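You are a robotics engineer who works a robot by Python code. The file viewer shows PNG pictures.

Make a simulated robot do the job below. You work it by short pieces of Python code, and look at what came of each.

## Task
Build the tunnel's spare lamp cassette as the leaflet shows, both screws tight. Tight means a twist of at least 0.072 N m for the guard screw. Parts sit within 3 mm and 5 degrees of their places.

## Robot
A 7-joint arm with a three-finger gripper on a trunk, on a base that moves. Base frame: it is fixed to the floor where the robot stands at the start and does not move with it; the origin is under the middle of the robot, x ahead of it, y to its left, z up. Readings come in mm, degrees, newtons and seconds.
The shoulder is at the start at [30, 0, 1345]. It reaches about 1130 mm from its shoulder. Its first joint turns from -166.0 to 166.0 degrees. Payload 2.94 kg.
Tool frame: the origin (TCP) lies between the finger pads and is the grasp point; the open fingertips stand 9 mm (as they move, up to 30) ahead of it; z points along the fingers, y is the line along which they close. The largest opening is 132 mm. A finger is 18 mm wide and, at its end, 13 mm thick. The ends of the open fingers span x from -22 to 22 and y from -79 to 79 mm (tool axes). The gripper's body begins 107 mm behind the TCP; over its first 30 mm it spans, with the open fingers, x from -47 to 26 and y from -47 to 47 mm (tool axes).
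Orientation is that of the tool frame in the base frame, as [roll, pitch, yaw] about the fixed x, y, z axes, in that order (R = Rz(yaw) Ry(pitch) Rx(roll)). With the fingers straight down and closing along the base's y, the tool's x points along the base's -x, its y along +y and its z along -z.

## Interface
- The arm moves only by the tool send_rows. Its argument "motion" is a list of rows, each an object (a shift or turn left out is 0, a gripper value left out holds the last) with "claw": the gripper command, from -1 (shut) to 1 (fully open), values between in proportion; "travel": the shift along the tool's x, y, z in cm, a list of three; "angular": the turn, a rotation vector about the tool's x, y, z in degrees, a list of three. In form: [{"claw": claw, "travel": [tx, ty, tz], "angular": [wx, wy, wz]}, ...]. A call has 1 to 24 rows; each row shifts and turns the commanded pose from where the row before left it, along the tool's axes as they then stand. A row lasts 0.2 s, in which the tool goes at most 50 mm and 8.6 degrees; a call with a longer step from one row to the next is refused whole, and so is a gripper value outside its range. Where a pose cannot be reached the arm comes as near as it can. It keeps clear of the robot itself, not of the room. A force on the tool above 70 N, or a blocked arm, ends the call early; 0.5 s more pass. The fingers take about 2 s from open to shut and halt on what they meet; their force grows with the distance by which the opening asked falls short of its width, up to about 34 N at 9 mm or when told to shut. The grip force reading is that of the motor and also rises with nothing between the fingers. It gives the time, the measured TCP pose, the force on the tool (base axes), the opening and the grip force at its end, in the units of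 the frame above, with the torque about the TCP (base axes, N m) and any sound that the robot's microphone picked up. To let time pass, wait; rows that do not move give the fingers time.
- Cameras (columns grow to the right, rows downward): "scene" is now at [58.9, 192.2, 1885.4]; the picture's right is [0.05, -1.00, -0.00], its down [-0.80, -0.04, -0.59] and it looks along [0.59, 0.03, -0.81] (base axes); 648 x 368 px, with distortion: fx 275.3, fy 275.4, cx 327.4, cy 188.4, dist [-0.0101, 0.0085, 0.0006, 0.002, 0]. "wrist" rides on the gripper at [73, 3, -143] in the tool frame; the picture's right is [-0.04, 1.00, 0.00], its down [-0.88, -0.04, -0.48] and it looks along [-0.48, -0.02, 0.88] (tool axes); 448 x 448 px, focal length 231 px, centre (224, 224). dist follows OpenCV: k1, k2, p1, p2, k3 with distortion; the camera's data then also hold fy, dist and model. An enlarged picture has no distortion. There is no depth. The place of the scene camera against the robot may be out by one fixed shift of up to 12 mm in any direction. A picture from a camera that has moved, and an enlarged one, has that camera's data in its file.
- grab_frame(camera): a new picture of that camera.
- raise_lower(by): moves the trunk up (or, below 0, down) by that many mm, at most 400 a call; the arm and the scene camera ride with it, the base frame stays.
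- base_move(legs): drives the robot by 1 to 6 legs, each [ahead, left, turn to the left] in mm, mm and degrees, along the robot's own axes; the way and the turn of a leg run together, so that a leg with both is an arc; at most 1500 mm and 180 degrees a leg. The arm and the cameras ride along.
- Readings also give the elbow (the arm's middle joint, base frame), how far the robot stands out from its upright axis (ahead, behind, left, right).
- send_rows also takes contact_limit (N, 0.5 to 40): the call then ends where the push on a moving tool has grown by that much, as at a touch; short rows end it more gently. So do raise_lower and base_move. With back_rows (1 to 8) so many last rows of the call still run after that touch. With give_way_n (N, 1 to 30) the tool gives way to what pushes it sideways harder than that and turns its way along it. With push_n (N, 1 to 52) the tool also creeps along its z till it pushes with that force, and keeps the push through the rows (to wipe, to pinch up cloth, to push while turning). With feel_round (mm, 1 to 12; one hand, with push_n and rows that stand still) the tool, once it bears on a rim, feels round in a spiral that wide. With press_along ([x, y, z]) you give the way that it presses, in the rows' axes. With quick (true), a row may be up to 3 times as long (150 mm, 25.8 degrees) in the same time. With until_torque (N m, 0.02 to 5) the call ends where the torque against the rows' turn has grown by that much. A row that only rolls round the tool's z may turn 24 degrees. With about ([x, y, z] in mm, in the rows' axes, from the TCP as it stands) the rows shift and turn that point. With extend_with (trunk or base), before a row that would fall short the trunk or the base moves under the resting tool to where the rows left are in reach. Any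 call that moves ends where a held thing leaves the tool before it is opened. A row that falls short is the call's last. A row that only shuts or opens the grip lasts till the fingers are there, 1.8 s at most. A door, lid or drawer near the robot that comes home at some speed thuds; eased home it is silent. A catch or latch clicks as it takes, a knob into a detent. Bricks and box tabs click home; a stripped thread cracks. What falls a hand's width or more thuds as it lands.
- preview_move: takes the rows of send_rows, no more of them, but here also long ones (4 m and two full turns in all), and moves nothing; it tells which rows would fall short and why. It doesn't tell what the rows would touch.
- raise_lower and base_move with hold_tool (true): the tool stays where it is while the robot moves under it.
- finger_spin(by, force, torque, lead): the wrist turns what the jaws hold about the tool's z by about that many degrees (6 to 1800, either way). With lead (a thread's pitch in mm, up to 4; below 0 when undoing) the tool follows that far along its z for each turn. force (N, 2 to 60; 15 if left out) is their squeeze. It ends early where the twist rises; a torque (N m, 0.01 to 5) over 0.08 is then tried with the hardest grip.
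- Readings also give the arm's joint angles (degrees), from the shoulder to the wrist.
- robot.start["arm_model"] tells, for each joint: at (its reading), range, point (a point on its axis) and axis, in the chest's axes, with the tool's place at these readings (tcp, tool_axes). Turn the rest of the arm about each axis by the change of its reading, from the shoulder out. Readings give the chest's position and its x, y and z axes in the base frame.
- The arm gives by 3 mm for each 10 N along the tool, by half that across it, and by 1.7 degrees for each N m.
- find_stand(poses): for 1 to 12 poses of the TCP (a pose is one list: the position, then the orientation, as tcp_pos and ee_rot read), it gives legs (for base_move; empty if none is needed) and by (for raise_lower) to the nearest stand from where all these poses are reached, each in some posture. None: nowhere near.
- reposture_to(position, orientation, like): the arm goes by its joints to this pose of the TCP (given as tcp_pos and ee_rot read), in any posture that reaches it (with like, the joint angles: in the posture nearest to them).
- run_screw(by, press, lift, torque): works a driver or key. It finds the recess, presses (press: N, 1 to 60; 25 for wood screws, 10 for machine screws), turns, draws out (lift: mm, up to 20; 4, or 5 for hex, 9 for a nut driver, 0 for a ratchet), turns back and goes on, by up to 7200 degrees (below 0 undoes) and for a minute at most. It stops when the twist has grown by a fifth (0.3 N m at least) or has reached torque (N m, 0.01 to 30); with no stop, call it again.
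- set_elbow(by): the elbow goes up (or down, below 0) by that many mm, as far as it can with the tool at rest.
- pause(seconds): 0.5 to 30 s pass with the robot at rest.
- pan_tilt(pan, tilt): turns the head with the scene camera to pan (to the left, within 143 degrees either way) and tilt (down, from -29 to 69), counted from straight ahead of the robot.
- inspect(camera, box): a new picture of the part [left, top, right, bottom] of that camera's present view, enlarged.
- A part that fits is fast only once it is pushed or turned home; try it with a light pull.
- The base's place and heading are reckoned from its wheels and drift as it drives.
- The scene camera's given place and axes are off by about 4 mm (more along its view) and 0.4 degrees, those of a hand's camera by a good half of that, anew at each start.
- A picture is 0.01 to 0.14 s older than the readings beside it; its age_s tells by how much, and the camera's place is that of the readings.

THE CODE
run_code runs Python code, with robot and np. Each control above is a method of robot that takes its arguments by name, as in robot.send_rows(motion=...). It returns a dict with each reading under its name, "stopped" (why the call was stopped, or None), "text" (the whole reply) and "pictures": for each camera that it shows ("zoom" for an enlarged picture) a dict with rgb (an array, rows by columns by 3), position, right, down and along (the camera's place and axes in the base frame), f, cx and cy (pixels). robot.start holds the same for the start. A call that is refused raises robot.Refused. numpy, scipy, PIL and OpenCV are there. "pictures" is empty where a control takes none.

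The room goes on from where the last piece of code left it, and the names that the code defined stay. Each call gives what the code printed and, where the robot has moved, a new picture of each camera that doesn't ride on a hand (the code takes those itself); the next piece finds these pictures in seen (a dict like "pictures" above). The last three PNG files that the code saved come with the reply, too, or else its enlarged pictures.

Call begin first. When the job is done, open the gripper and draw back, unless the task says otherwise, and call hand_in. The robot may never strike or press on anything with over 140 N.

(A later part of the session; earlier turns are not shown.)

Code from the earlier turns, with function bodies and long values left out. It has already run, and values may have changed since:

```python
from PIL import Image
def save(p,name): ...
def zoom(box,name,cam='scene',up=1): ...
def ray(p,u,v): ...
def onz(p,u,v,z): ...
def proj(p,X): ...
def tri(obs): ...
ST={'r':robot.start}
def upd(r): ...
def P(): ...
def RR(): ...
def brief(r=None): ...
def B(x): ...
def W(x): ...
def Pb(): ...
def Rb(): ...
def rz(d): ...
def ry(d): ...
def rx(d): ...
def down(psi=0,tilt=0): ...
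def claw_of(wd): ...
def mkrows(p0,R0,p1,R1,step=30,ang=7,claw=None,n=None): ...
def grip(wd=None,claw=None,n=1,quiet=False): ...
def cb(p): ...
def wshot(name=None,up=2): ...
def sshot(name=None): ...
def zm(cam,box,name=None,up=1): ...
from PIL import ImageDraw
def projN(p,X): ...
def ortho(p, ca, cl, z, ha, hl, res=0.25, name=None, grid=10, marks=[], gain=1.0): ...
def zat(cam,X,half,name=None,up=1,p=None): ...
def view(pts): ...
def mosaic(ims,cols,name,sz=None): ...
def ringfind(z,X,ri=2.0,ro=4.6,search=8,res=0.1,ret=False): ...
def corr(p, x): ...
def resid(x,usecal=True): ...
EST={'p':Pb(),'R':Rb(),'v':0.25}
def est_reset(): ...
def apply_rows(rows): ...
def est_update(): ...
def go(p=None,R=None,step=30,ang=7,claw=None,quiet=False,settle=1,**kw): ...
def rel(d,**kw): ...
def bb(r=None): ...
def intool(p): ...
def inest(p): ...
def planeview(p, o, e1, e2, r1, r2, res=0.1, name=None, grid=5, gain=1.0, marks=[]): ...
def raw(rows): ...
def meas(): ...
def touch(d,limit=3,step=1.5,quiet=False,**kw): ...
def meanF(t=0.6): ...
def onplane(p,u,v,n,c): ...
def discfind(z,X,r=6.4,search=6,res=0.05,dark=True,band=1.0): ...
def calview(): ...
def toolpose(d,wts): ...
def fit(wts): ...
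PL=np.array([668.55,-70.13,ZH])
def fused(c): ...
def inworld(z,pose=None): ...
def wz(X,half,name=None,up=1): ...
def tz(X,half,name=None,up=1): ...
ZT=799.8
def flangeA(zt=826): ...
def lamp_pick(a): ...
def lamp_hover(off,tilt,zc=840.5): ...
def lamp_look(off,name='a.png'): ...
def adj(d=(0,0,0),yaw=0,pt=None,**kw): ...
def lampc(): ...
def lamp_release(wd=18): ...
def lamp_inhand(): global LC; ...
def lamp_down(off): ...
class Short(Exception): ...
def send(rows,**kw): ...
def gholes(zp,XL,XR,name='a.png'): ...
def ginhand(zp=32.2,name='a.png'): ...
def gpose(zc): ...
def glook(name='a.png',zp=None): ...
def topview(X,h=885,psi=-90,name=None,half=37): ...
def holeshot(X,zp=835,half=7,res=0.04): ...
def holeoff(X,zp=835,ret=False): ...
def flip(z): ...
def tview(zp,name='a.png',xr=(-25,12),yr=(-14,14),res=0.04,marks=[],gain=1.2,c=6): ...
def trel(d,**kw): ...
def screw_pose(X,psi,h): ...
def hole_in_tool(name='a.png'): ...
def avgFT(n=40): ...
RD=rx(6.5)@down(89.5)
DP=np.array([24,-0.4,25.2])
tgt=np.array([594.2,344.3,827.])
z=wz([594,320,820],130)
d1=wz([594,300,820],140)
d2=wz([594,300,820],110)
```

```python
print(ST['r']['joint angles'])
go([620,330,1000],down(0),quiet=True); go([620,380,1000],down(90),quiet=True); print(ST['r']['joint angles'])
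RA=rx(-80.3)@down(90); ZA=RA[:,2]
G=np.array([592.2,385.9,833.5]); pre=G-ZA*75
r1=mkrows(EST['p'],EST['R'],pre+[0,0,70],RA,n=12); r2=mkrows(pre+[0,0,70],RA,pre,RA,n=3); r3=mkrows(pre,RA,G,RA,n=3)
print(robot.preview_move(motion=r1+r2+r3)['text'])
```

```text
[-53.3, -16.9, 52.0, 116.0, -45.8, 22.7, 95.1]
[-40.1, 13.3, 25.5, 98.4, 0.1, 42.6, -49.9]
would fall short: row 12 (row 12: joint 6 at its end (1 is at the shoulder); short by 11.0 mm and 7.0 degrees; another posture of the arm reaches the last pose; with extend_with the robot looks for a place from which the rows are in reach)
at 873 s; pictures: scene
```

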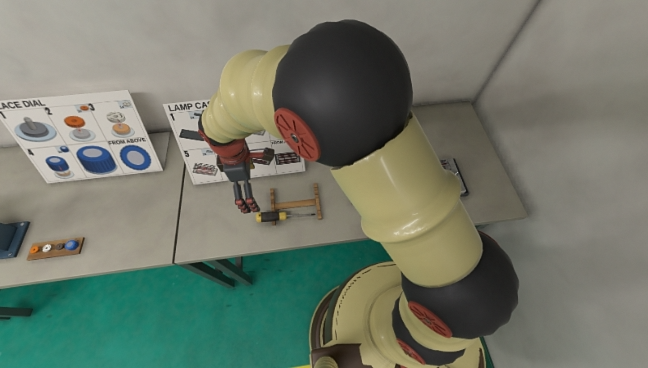

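```python
go([620,200,1020],down(90),quiet=True)
r=upd(robot.base_move(legs=[[0,210,0]])); print(r['stopped'],r['robot x, y, heading']); r=upd(robot.pause(seconds=1)); est_reset(); bb()
r=upd(robot.pan_tilt(pan=-15,tilt=62))
go([666,300,940],down(0),quiet=True)
d1=wz([594,300,820],140); ortho(d1,594,305,820,35,115,0.2,'a.png')
```

```text
None [106.6, 280.5, 16.7]
t 877.8 pb [ 620.1  409.2 1018.6] zax [-0.002, 0.002, -1.0] psi 89.8 F [0.6 0.6 0. ] T [-0.03 -0.02  0.02] w 132.3 gf 0.1 stop None ['mean force: [0.12, 0.1, 0.04]']
est jump [-0.7  -0.48  4.1 ]
at 882 s; pictures: scene, a.png
```

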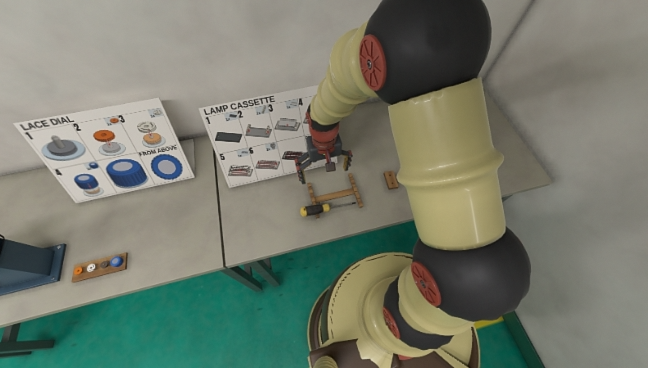

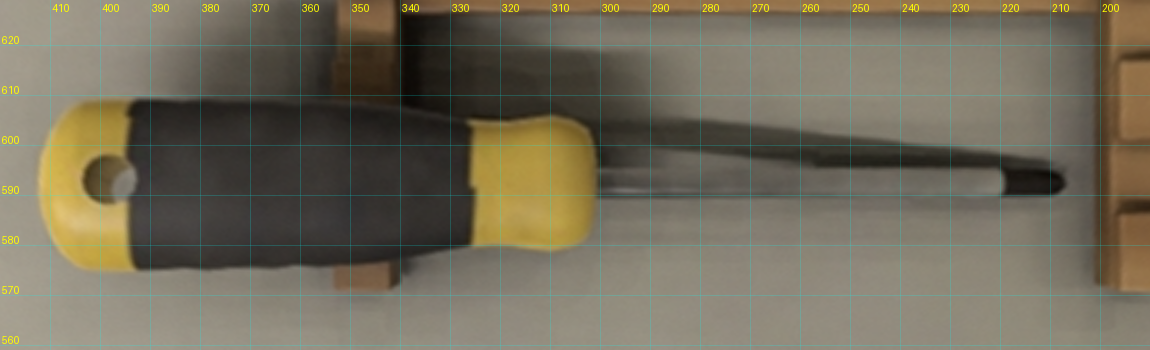

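```python
grip(48,quiet=True)
go([620,400,1000],down(90),quiet=True)
G=np.array([592.3,385.6,833.5]); pre=G-ZA*65
r1=mkrows(EST['p'],EST['R'],pre+[0,0,60],RA,n=12); r2=mkrows(pre+[0,0,60],RA,pre,RA,n=3); r3=mkrows(pre,RA,G,RA,n=3)
t=robot.preview_move(motion=r1+r2+r3)['text']; print(t)
if t.startswith('every'):
    go(pre+[0,0,60],RA,ang=5); print(ST['r']['joint angles'])
    r=touch([0,0,-60],limit=4,step=5); print(ST['r']['joint angles'])
    w_=wshot('a.png')
    zat('scene',[592,470,830],50,'b.png',1.6)
```

```text
every row is in reach
t 891.2 pb [592.4 449.3 903.7] zax [0.002, -0.986, -0.168] psi 90.1 F [ 0.7 -1.2 -0.2] T [-0.04 -0.02  0.01] w 47.6 gf 0.1 stop None []
   est [592.4  449.38 903.91]
[-51.0, 51.4, 29.1, 76.1, -39.1, 98.2, -14.4]
t 894.0 pb [591.8 450.  844.7] zax [0.004, -0.985, -0.17] psi 90.2 F [-0.   0.2  0.2] T [ 0.    0.04 -0.01] w 47.6 gf 0.1 stop None []
[-51.1, 58.8, 29.1, 70.8, -38.8, 96.6, -13.0]
at 894 s; pictures: scene, a.png, b.png
```

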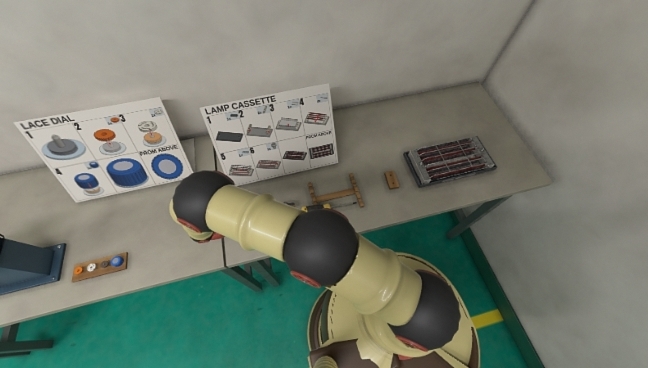

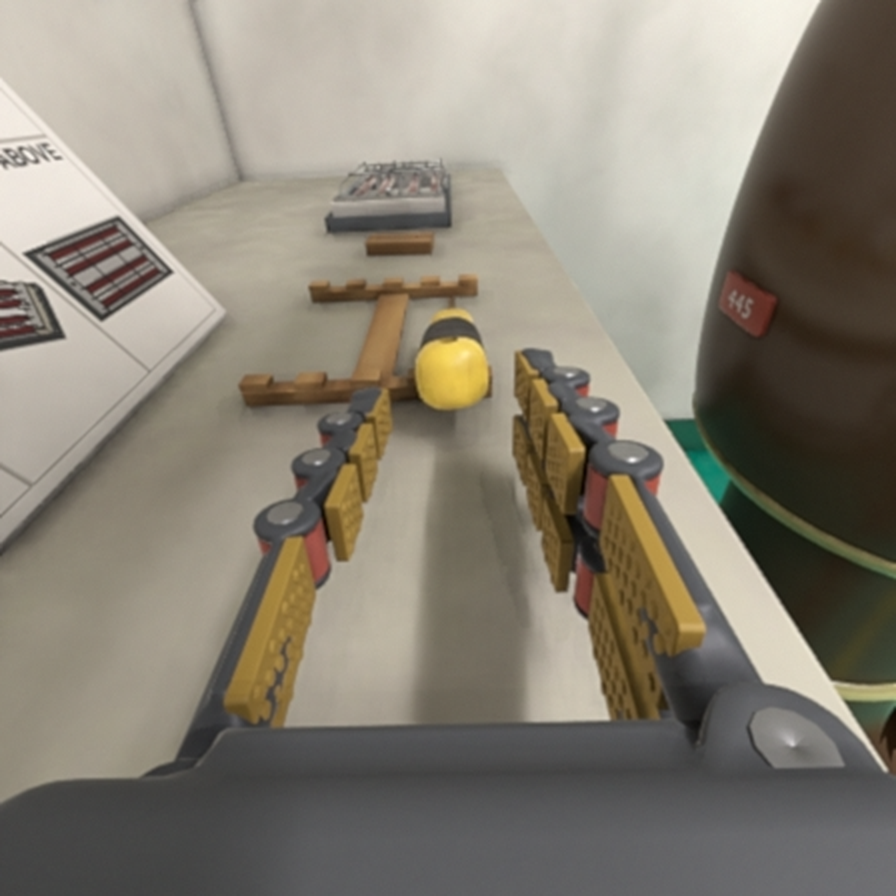

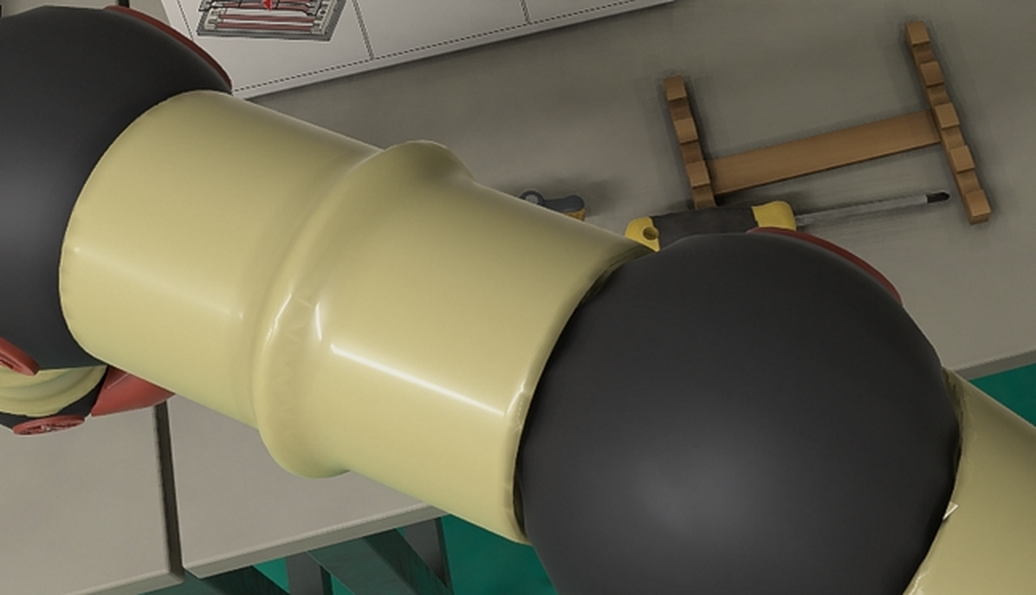

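```python
PROF=[(1,8),(4,12),(8,15),(14,16.3),(30,16.1),(50,15.7),(65,14.6),(82,12.4),(96,13.2),(103,10),(120,3),(160,3),(193,3),(202,2.7),(207,0.5)]
def drv_overlay(z,butt,d,name='a.png',up=2):
    butt=np.array(butt,float); d=np.array(d,float); d/=np.linalg.norm(d)
    e1=np.cross(d,[0.1,1,0.05]); e1/=np.linalg.norm(e1); e2=np.cross(d,e1)
    I=Image.fromarray(z['rgb']).resize((z['rgb'].shape[1]*up,z['rgb'].shape[0]*up),Image.LANCZOS); D=ImageDraw.Draw(I)
    th=np.linspace(0,2*np.pi,40)
    for s,r_ in PROF:
        X=butt+s*d+r_*(np.cos(th)[:,None]*e1+np.sin(th)[:,None]*e2)
        for u,v in projN(z,X)*up: D.ellipse([u-1,v-1,u+1,v+1],fill=(255,0,0))
    I.save(name); return I
r=touch(G-ZA*12-EST['p'],limit=3,step=3)
z=tz([0,0,70],75); tp,tR=fused(wshot()); print(tp)
drv_overlay(z,[0,0.25,30.3-50.7+12],[0,0,1])
```

```text
t 898.1 pb [591.9 398.3 835.1] zax [0.005, -0.985, -0.17] psi 90.3 F [ 0.4 -0.  -0.4] T [0.02 0.   0.01] w 47.6 gf 0.0 stop None []
[591.91 398.33 835.26]
at 898 s; pictures: scene, a.png
```

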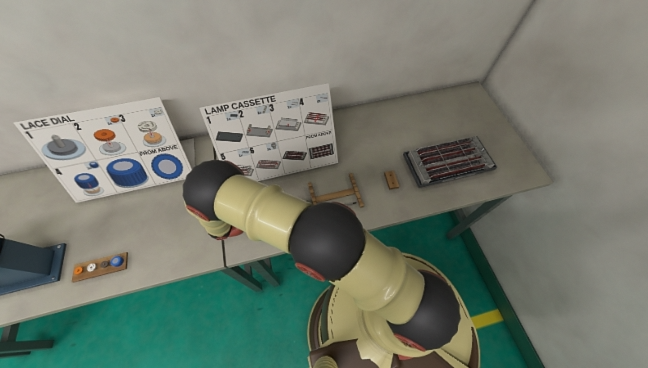

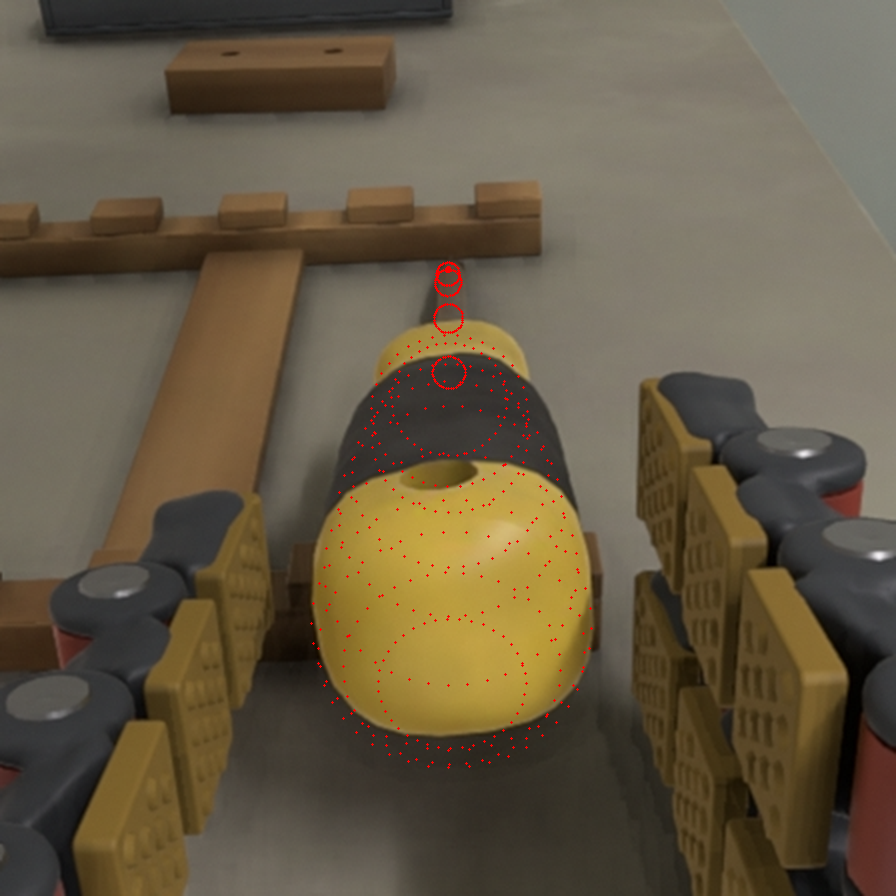

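```python
RA=rx(-79.3)@down(90); ZA=RA[:,2]; G=np.array([592.3,385.6,836.8])
go(G-ZA*12,RA,step=2,quiet=True)
r=touch(G-EST['p'],limit=3,step=1.5)
z=tz([0,0,70],75); tp,tR=fused(wshot()); print(tp)
drv_overlay(z,[0,0.25,30.3-50.7],[0,0,1])
```

```text
t 900.9 pb [592.4 385.6 836.7] zax [-0.004, -0.983, -0.182] psi 89.8 F [ 0.   0.5 -0.1] T [-0.    0.02 -0.06] w 47.6 gf 0.1 stop None []
[592.8 385.6 836.6]
at 901 s; pictures: scene, a.png
```

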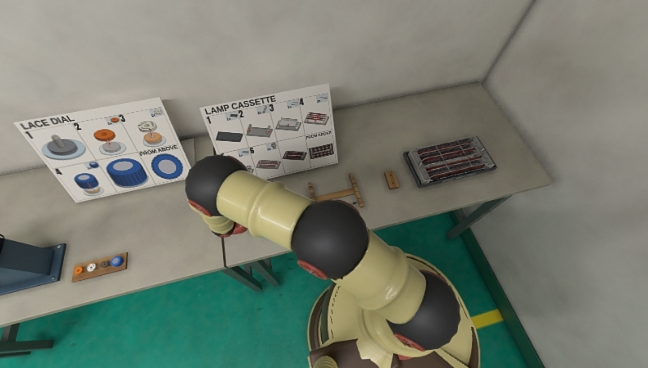

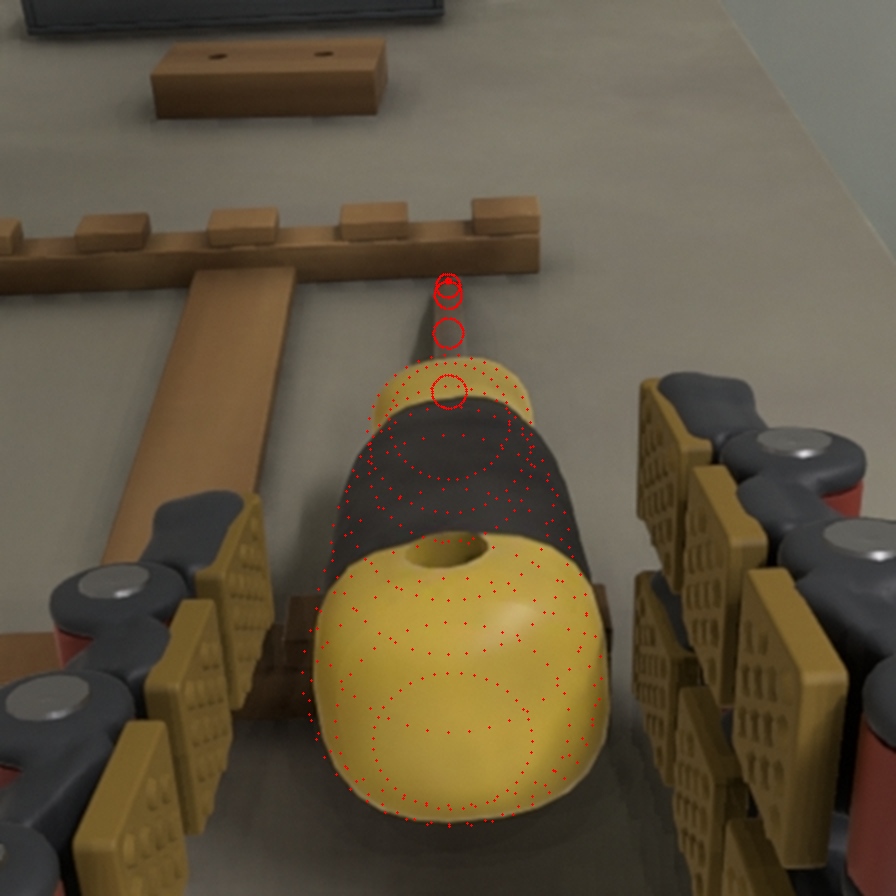

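```python
AX_POSE=(EST['p'].copy(),EST['R'].copy())
grip(claw=-1,n=3); print(meanF())
r=touch([0,2,12],limit=5,step=1.5); rel([0,0,70],step=10)
z=tz([0,0,70],75)
drv_overlay(z,[0,0.25,30.3-50.7],[0,0,1])
z=tz([0,0,180],37,'b.png',2)
```

```text
t 902.7 pb [592.9 386.7 836.6] zax [-0.002, -0.984, -0.177] psi 89.9 F [ 0.5 -0.8  3.2] T [-0.13 -0.03  0.07] w 32.4 gf 33.8 stop None ['mean force: [0.57, -0.25, 1.75]']
[ 0.66 -0.47  2.41]
t 905.4 pb [591.6 388.9 851.1] zax [-0.005, -0.983, -0.184] psi 89.7 F [-0.2  0.8 -0.7] T [ 0.1  -0.04 -0.04] w 32.4 gf 33.7 stop None []
t 907.4 pb [593.  388.8 918.8] zax [-0.007, -0.983, -0.184] psi 89.6 F [ 0.4 -0.  -1.5] T [ 0.09 -0.01  0.07] w 32.4 gf 34.1 stop None []
   est [592.47 388.29 919.15]
at 907 s; pictures: scene, a.png, b.png
```

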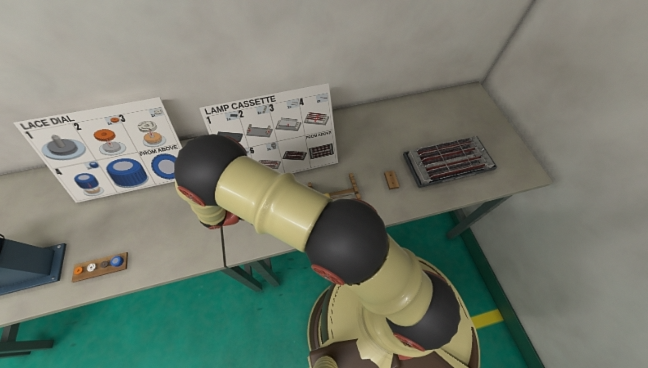

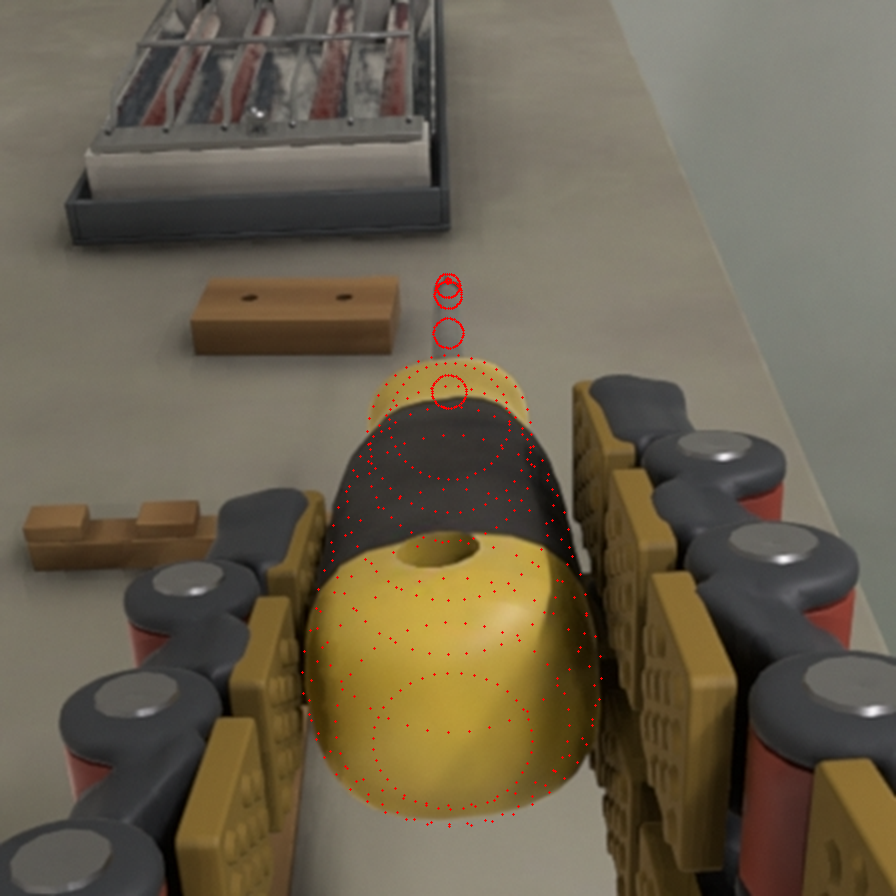

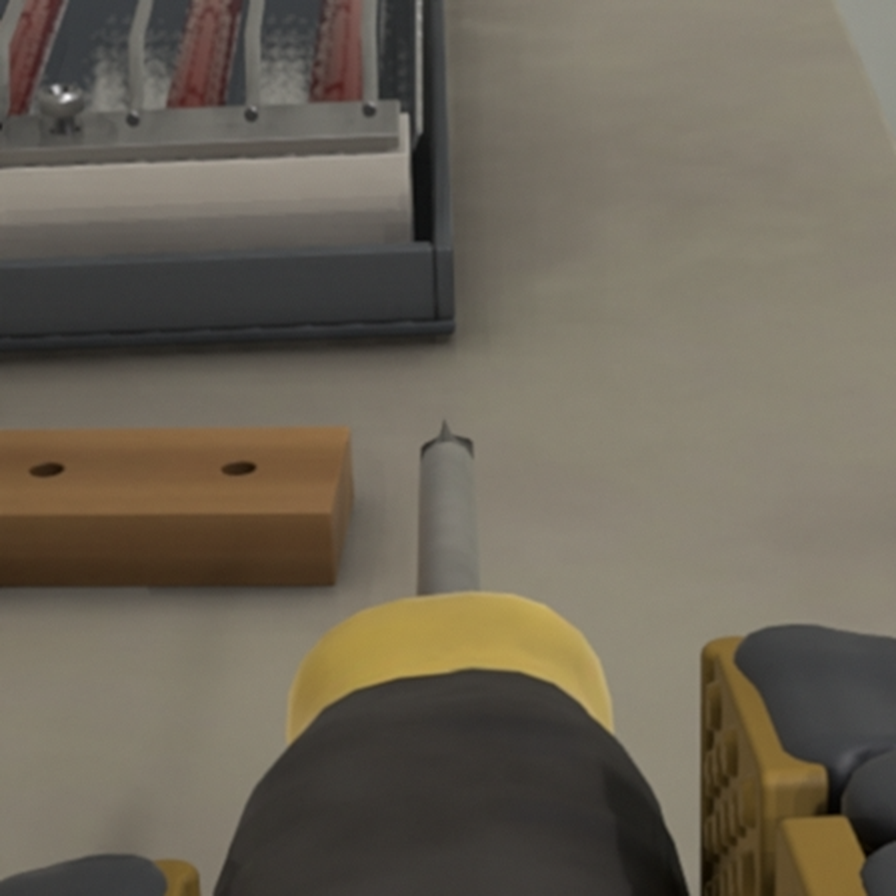

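```python
go([600,330,1070],step=20,quiet=True)
go([660,130,1070],down(90),ang=5,step=20); print(ST['r']['joint angles'])
go([690,120,1030],down(0),quiet=True); go([690,120,996],step=8,quiet=True)
zs=[]
for i in range(2):
    touch([0,0,-14],limit=2.5,step=1,quiet=True); f=meanF(); zs.append(Pb()[2]+0.3*(f[2]+0.9)); print(f,Pb())
    if i==0: rel([0,0,5],quiet=True)
TL=np.mean(zs)-ZT; print('tip at tool z',TL)
z=tz([0,0,TL],37); planeview(z,[0,0,TL],[0,1,0],[-1,0,0],(-8,8),(-8,12),0.03,'a.png',grid=2,gain=1.3)
zat('scene',[690,120,830],20,'b.png',1.6)
rel([0,0,30],quiet=True)
```

```text
t 913.6 pb [ 660.2  130.4 1070.2] zax [0.007, -0.007, -1.0] psi 90.1 F [ 0.1 -0.3 -0.1] T [-0.01 -0.05  0.01] w 32.4 gf 34.0 stop None []
   est [ 660.13  130.32 1070.15]
[13.6, 1.8, 21.1, 110.5, -0.1, 45.9, -103.7]
[-0.16 -0.4  -0.6 ] [690.95 119.9  989.7 ]
[ 0.15  0.04 -0.58] [689.98 119.46 988.8 ]
tip at tool z 189.54300000000012
at 926 s; pictures: scene, a.png, b.png
```

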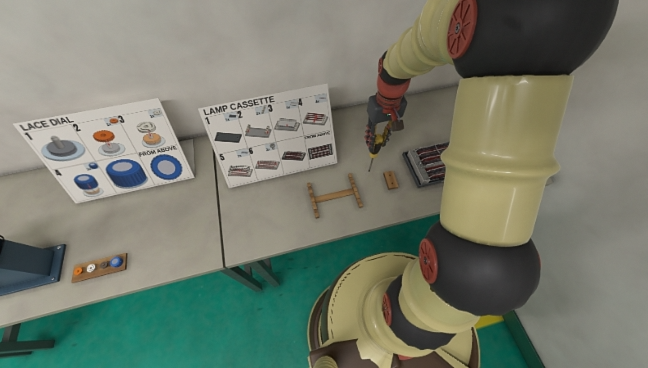

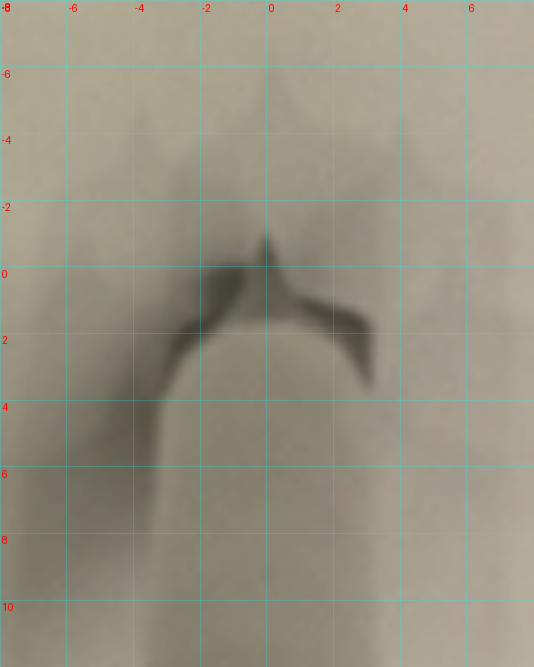

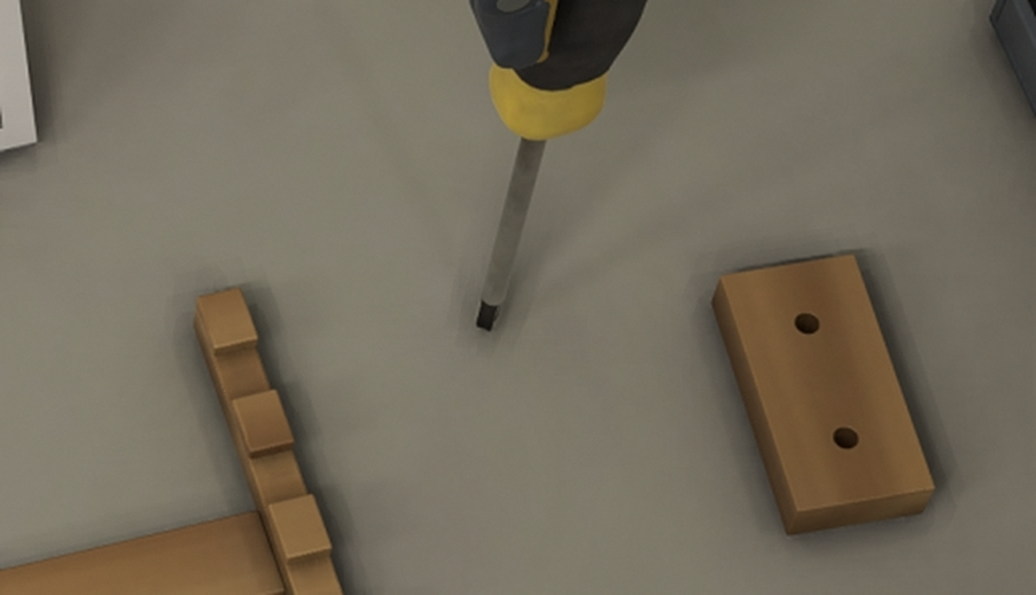

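```python
TIP=np.array([-1.3,-0.05,189.2]); ZS=843.3
def tip_pose(X,psi,h): 
    R=down(psi); return np.array([X[0],X[1],ZS+h])-R@TIP,R
go([690,60,1075],down(45),quiet=True)
p,R=tip_pose(PL+[0,14,0],90,30); go(p,R,step=15,quiet=True)
p,R=tip_pose(PL+[0,14,0],90,7); go(p,R,step=6,settle=2)
z=wz([PL[0],PL[1],ZS],37); Y,mx=discfind(z,[PL[0],PL[1],ZS],r=2.85,search=4,band=0.7); print(Y,mx)
ortho(z,PL[0],PL[1]+4,ZS,16,18,0.04,'a.png',grid=2,gain=1.3,marks=[Y[:2],(z['tp']+z['tR']@TIP)[:2]]); print(ST['r']['joint angles'])
```

```text
t 932.0 pb [ 669.5  -58.1 1040.4] zax [-0.002, 0.007, -1.0] psi 90.0 F [ 0.6 -0.1 -1.6] T [-0.01  0.01  0.01] w 32.4 gf 33.6 stop None ['mean force: [0.18, -0.14, -1.2]']
   est [ 668.95  -57.72 1039.9 ]
[667.42 -70.95 843.3 ] 24.613191604614258
[33.0, 13.1, 21.7, 97.5, 0.5, 47.7, -123.3]
at 932 s; pictures: scene, a.png
```

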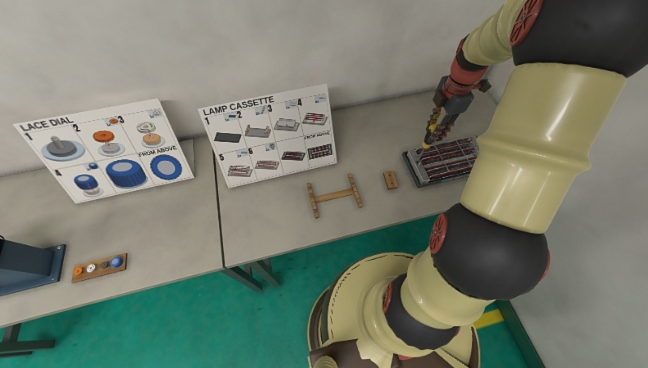

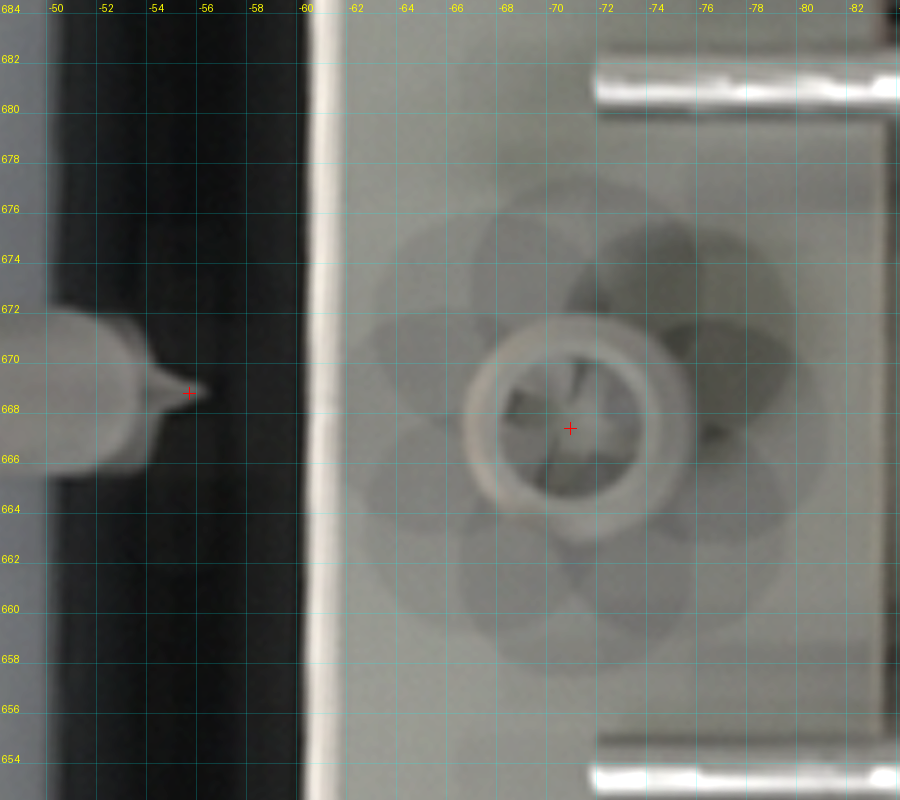

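```python
HL=np.array([667.5,-70.9,ZS])
p,R=tip_pose(HL,73,5); go(p,R,step=4,ang=5,settle=2)
def aim(X,name='a.png'):
    z=wz([X[0],X[1],X[2]],37); t=z['tp']+z['tR']@TIP; print('tip',t)
    ortho(z,X[0],X[1],X[2],12,12,0.04,name,grid=2,gain=1.3,marks=[t[:2]]); return z
aim(HL)
zat('scene',HL,12,'b.png',1.3)
```

```text
t 933.3 pb [ 667.1  -70.9 1037.5] zax [0.001, 0.003, -1.0] psi 73.2 F [ 0.7 -0.7 -1.2] T [0.01 0.03 0.02] w 32.4 gf 34.5 stop None ['mean force: [-0.05, 0.14, -0.51]']
   est [ 667.1   -71.62 1037.5 ]
tip [667.64 -68.97 848.37]
at 933 s; pictures: scene, a.png, b.png
```

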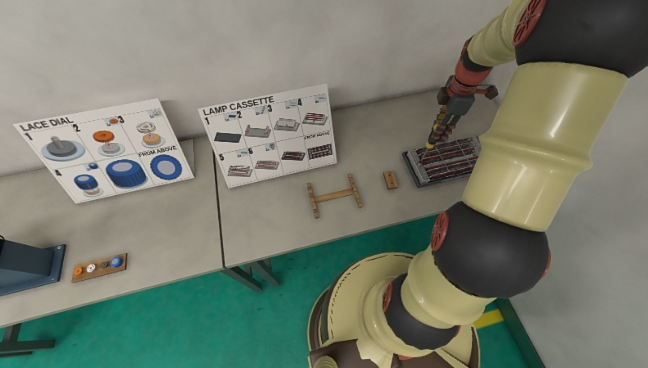

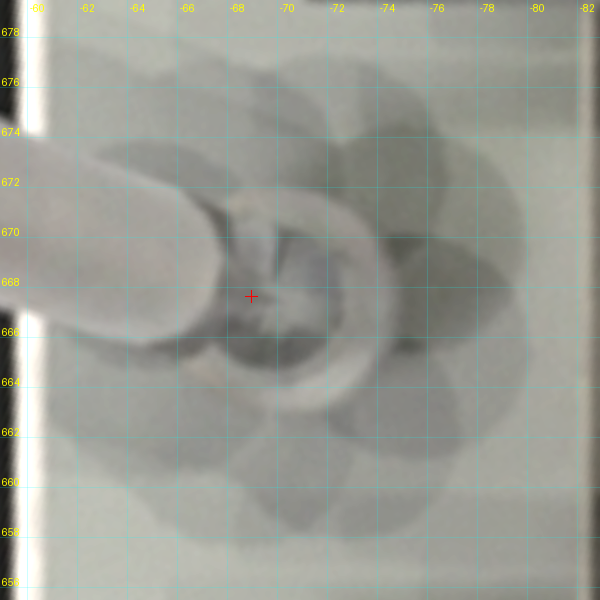

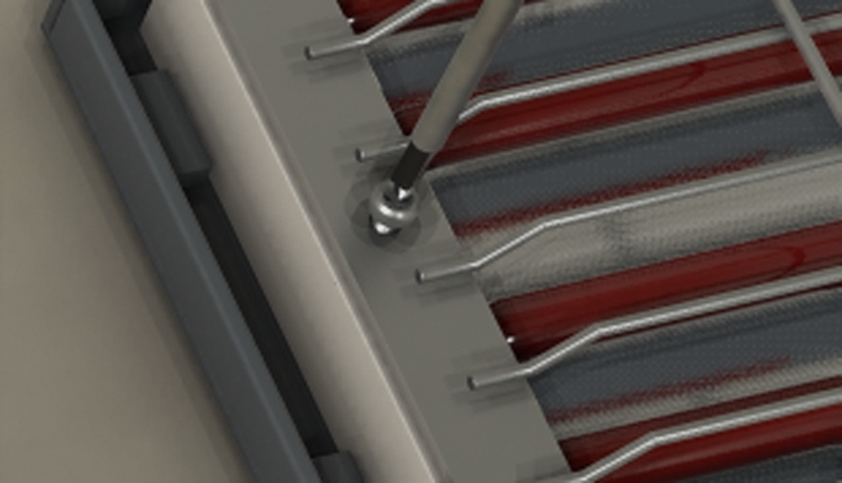

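```python
rel([0,-0.6,0],settle=2,quiet=True)
r=upd(robot.run_screw(by=1080,press=10,lift=4,torque=0.12)); est_reset(); print(r['text']); bb()
print('tip',Pb()+Rb()@TIP)
zat('scene',HL,12,'b.png',1.3)
aim(HL)
```

```text
t: 989.9
tcp_pos: [659.4, 122.7, 1035.2]
ee_rot: [-179.8, -0.3, 30.5]
force: [0.1, -1.1, -0.4]
wrist_torque: [0.02, 0.01, -0.01]
gripper_width: 32.4
grasp_force: 33.6
joint angles: [34.3, 11.3, 26.8, 93.9, 0.5, 47.7, 131.4]
elbow: [335.4, 223.8, 1550.5]
trunk travel left (down, up): [-245.0, 295.0]
robot x, y, heading: [106.7, 280.3, 16.7]
stands out: [584.0, 298.0, 272.0, 375.0]
chest position: [105.6, 279.3, 1179.5]
chest axes: [[0.9586, 0.2849, -0.0039], [-0.2849, 0.9586, 0.0014], [0.0041, -0.0002, 1.0]]
head pan, tilt: [-15.0, 61.9]
turned: 424.0
t 989.9 pb [ 667.   -70.8 1035.2] zax [0.004, 0.005, -1.0] psi -166.1 F [-0.2 -1.1 -0.4] T [ 0.02  0.   -0.01] w 32.4 gf 33.6 stop None ['turned: 424.0']
tip [666.5  -70.18 846.  ]
tip [666.27 -69.92 845.33]
at 990 s; pictures: scene, b.png, a.png
```

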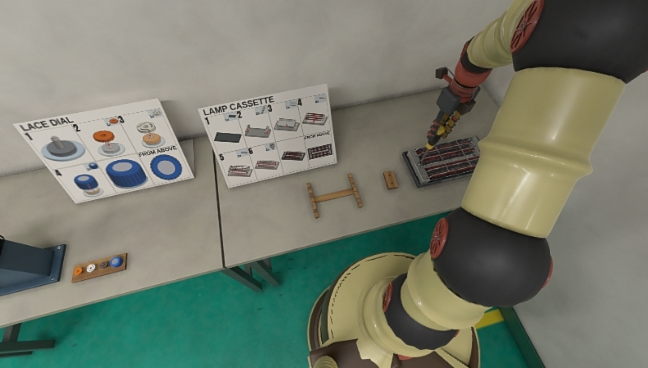

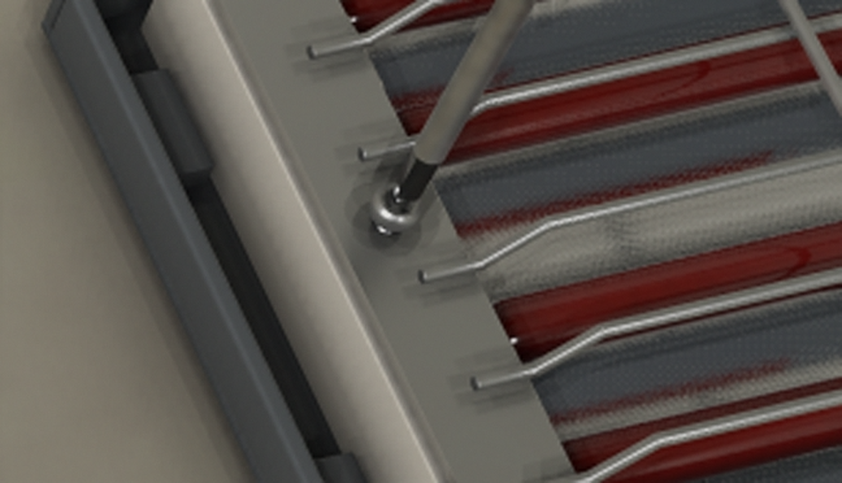

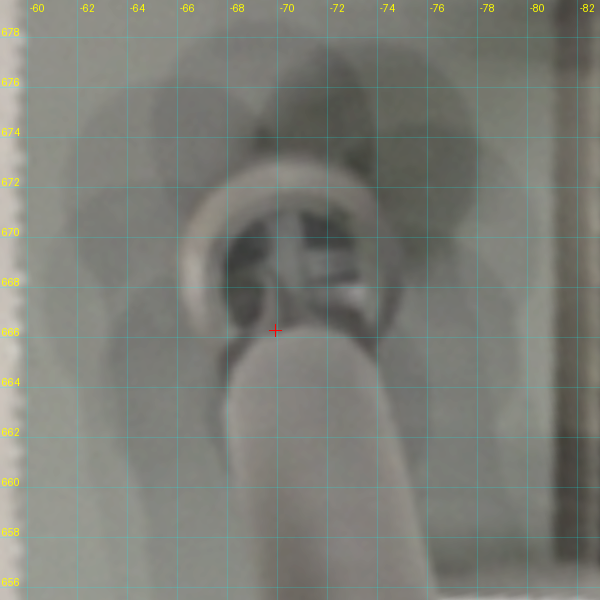

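```python
def tipcheck(name='b.png'):
    z=tz([0,0,189.2],37); return planeview(z,[0,0,189.5],[0,1,0],[-1,0,0],(-8,8),(-8,12),0.04,name,grid=2,gain=1.3)
def psi_now(): return float(np.degrees(np.arctan2(-EST['R'][0,1],EST['R'][1,1])))
def turn_to(psi,cur,X,h):
    n=max(1,int(np.ceil(abs(psi-cur)/80)))
    for k in range(1,n+1):
        p,R=tip_pose(X,cur+(psi-cur)*k/n,h); go(p,R,ang=8,step=5,quiet=True,settle=0 if k<n else 2)
rel([0,0,4],quiet=True)
I0=tipcheck()
turn_to(73,-166,HL+[0.3,0.6,0],5)
aim(HL-[0,0,0.9]); print(ST['r']['joint angles'])
```

```text
tip [667.83 -69.57 848.3 ]
[34.1, 11.0, 27.2, 93.4, 0.0, 48.2, -106.9]
at 998 s; pictures: scene, b.png, a.png
```

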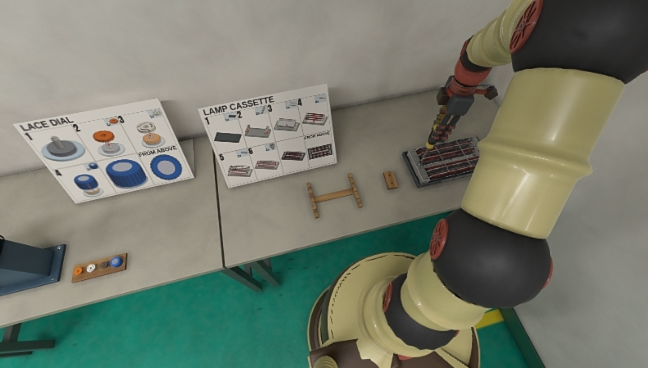

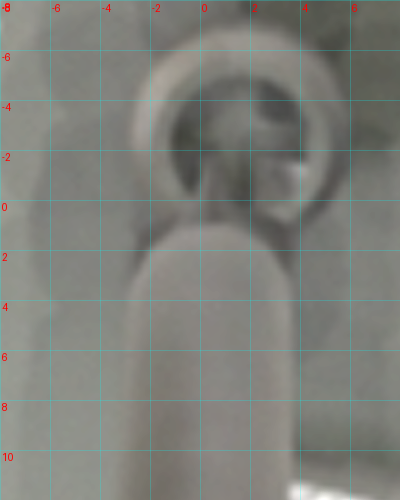

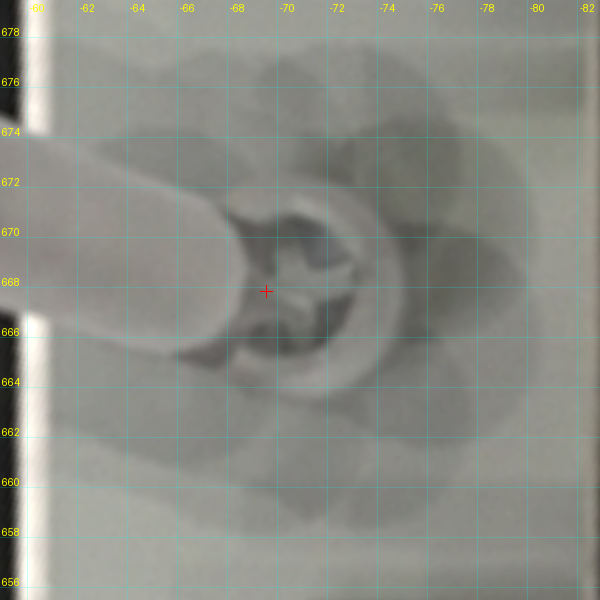

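```python
TIP=np.array([-0.55,0.35,189.2]); HL=np.array([668.0,-70.3,ZS]); TOT={'L':424,'R':0}
def run(side,X,by=2000,torque=0.12,press=10):
    r=upd(robot.run_screw(by=by,press=press,lift=4,torque=torque)); est_reset(); bb(); print(r['joint angles'])
    for l in r['text'].split('\n'):
        if l.startswith('turned'): TOT[side]+=float(l.split(':')[1].split()[0].strip(','))
    print('tip',Pb()+Rb()@TIP,'total',TOT)
    zat('scene',X,12,'b.png',1.3); aim(X); return r
r=run('L',HL)
```

```text
t 1045.4 pb [ 667.5  -71.5 1032.3] zax [-0.009, 0.0, -1.0] psi -158.5 F [-0.2  0.4 -0.8] T [-0.03 -0.02  0.01] w 32.0 gf 34.1 stop None ['turned: 729.0']
[33.9, 10.3, 29.4, 91.7, -0.4, 48.8, 124.8]
tip [665.34 -71.99 843.11] total {'L': 1153.0, 'R': 0}
tip [664.66 -71.28 843.03]
at 1045 s; pictures: scene, b.png, a.png
```

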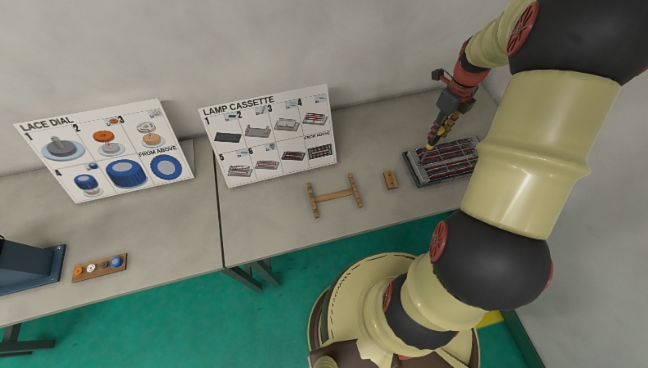

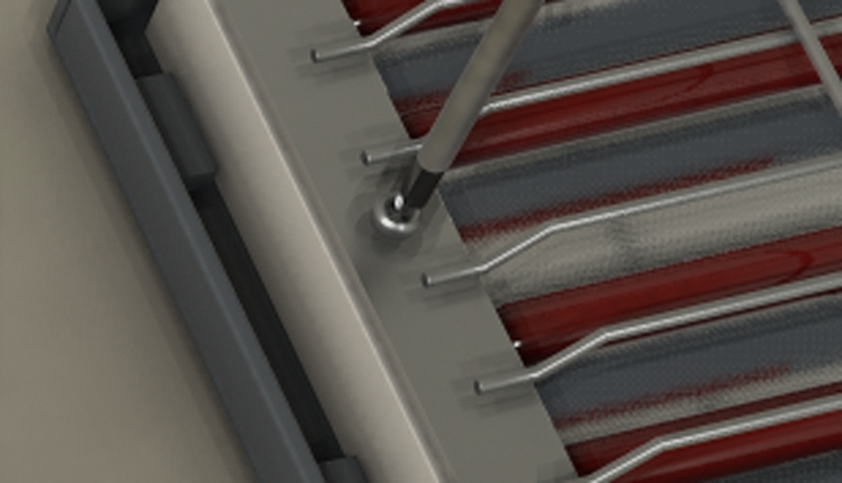

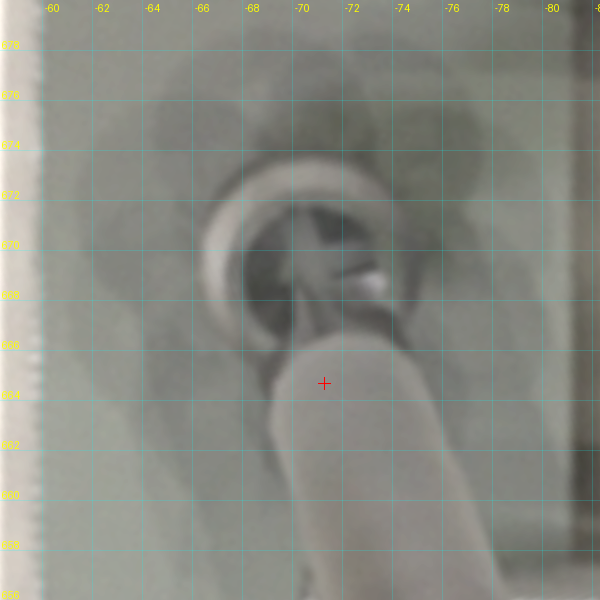

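```python
rel([0,0,5],quiet=True)
turn_to(73,-158,HL,4)
I0=tipcheck()
aim(HL-[0,0,2.5]); 
z=tz([0,0,70],75); drv_overlay(z,[0,0.25,30.3-48.7],[0,0,1],'c.png')
```

```text
tip [667.7  -69.45 848.27]
at 1054 s; pictures: scene, b.png, a.png, c.png
```

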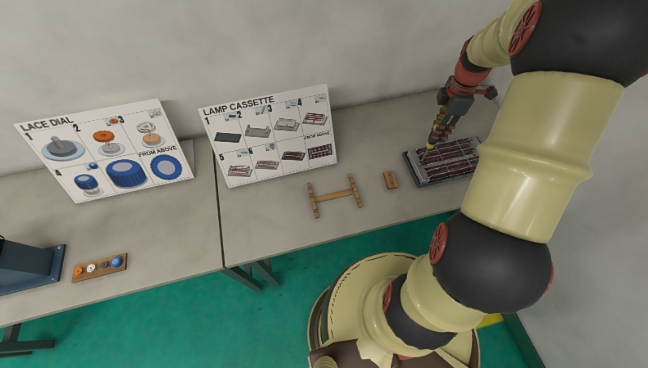

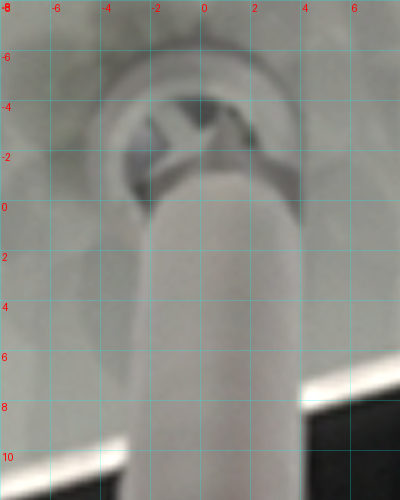

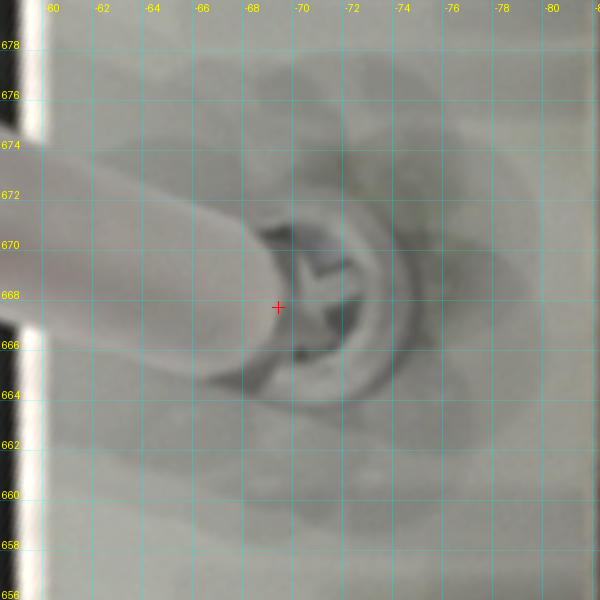

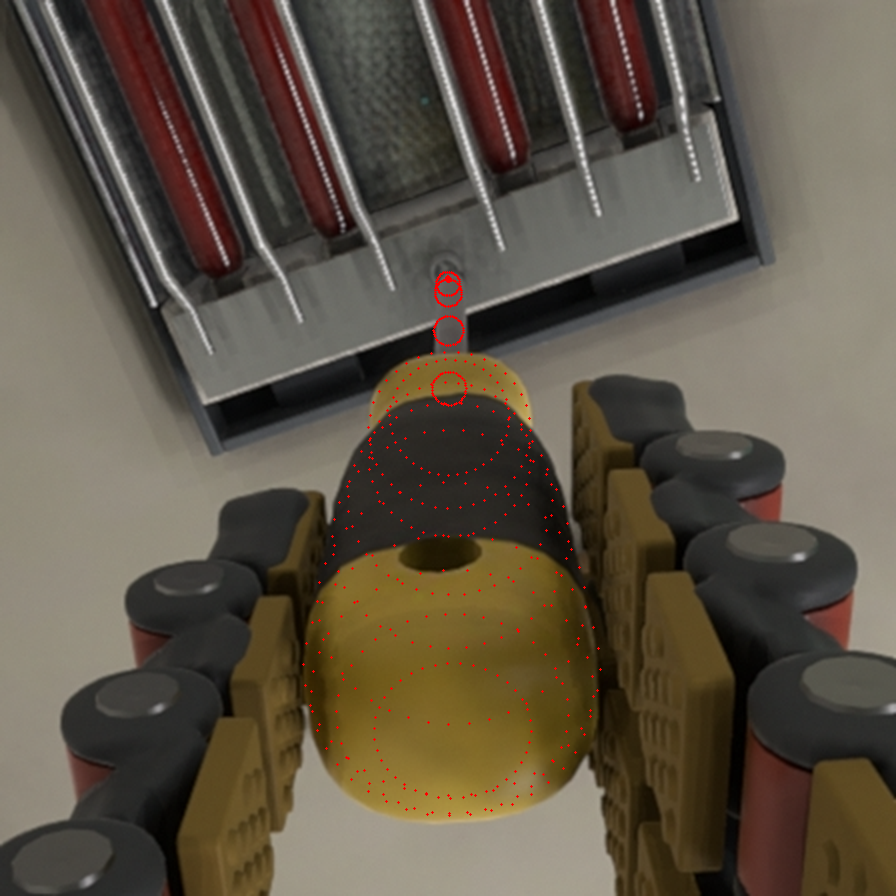

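```python
TIP=np.array([1.5,0.9,189.0])
p,R=tip_pose(HL,73,2); go(p,R,step=2,settle=2,quiet=True)
aim(HL-[0,0,2.5],'c.png')
r=run('L',HL-[0,0,4])
```

```text
tip [667.17 -70.38 844.76]
t 1094.0 pb [ 668.9  -70.3 1025.8] zax [-0.007, -0.013, -1.0] psi -95.7 F [-0.6 -1.1  0.4] T [-0.03 -0.01  0.  ] w 32.0 gf 34.0 stop the twist has grown ['turned: 573.0', 'stopped: the twist has grown']
[33.7, 10.2, 30.5, 91.5, -0.9, 47.5, 62.6]
tip [668.68 -71.45 836.8 ] total {'L': 1726.0, 'R': 0}
tip [668.3  -71.58 836.92]
at 1094 s; pictures: scene, c.png, b.png, a.png
```

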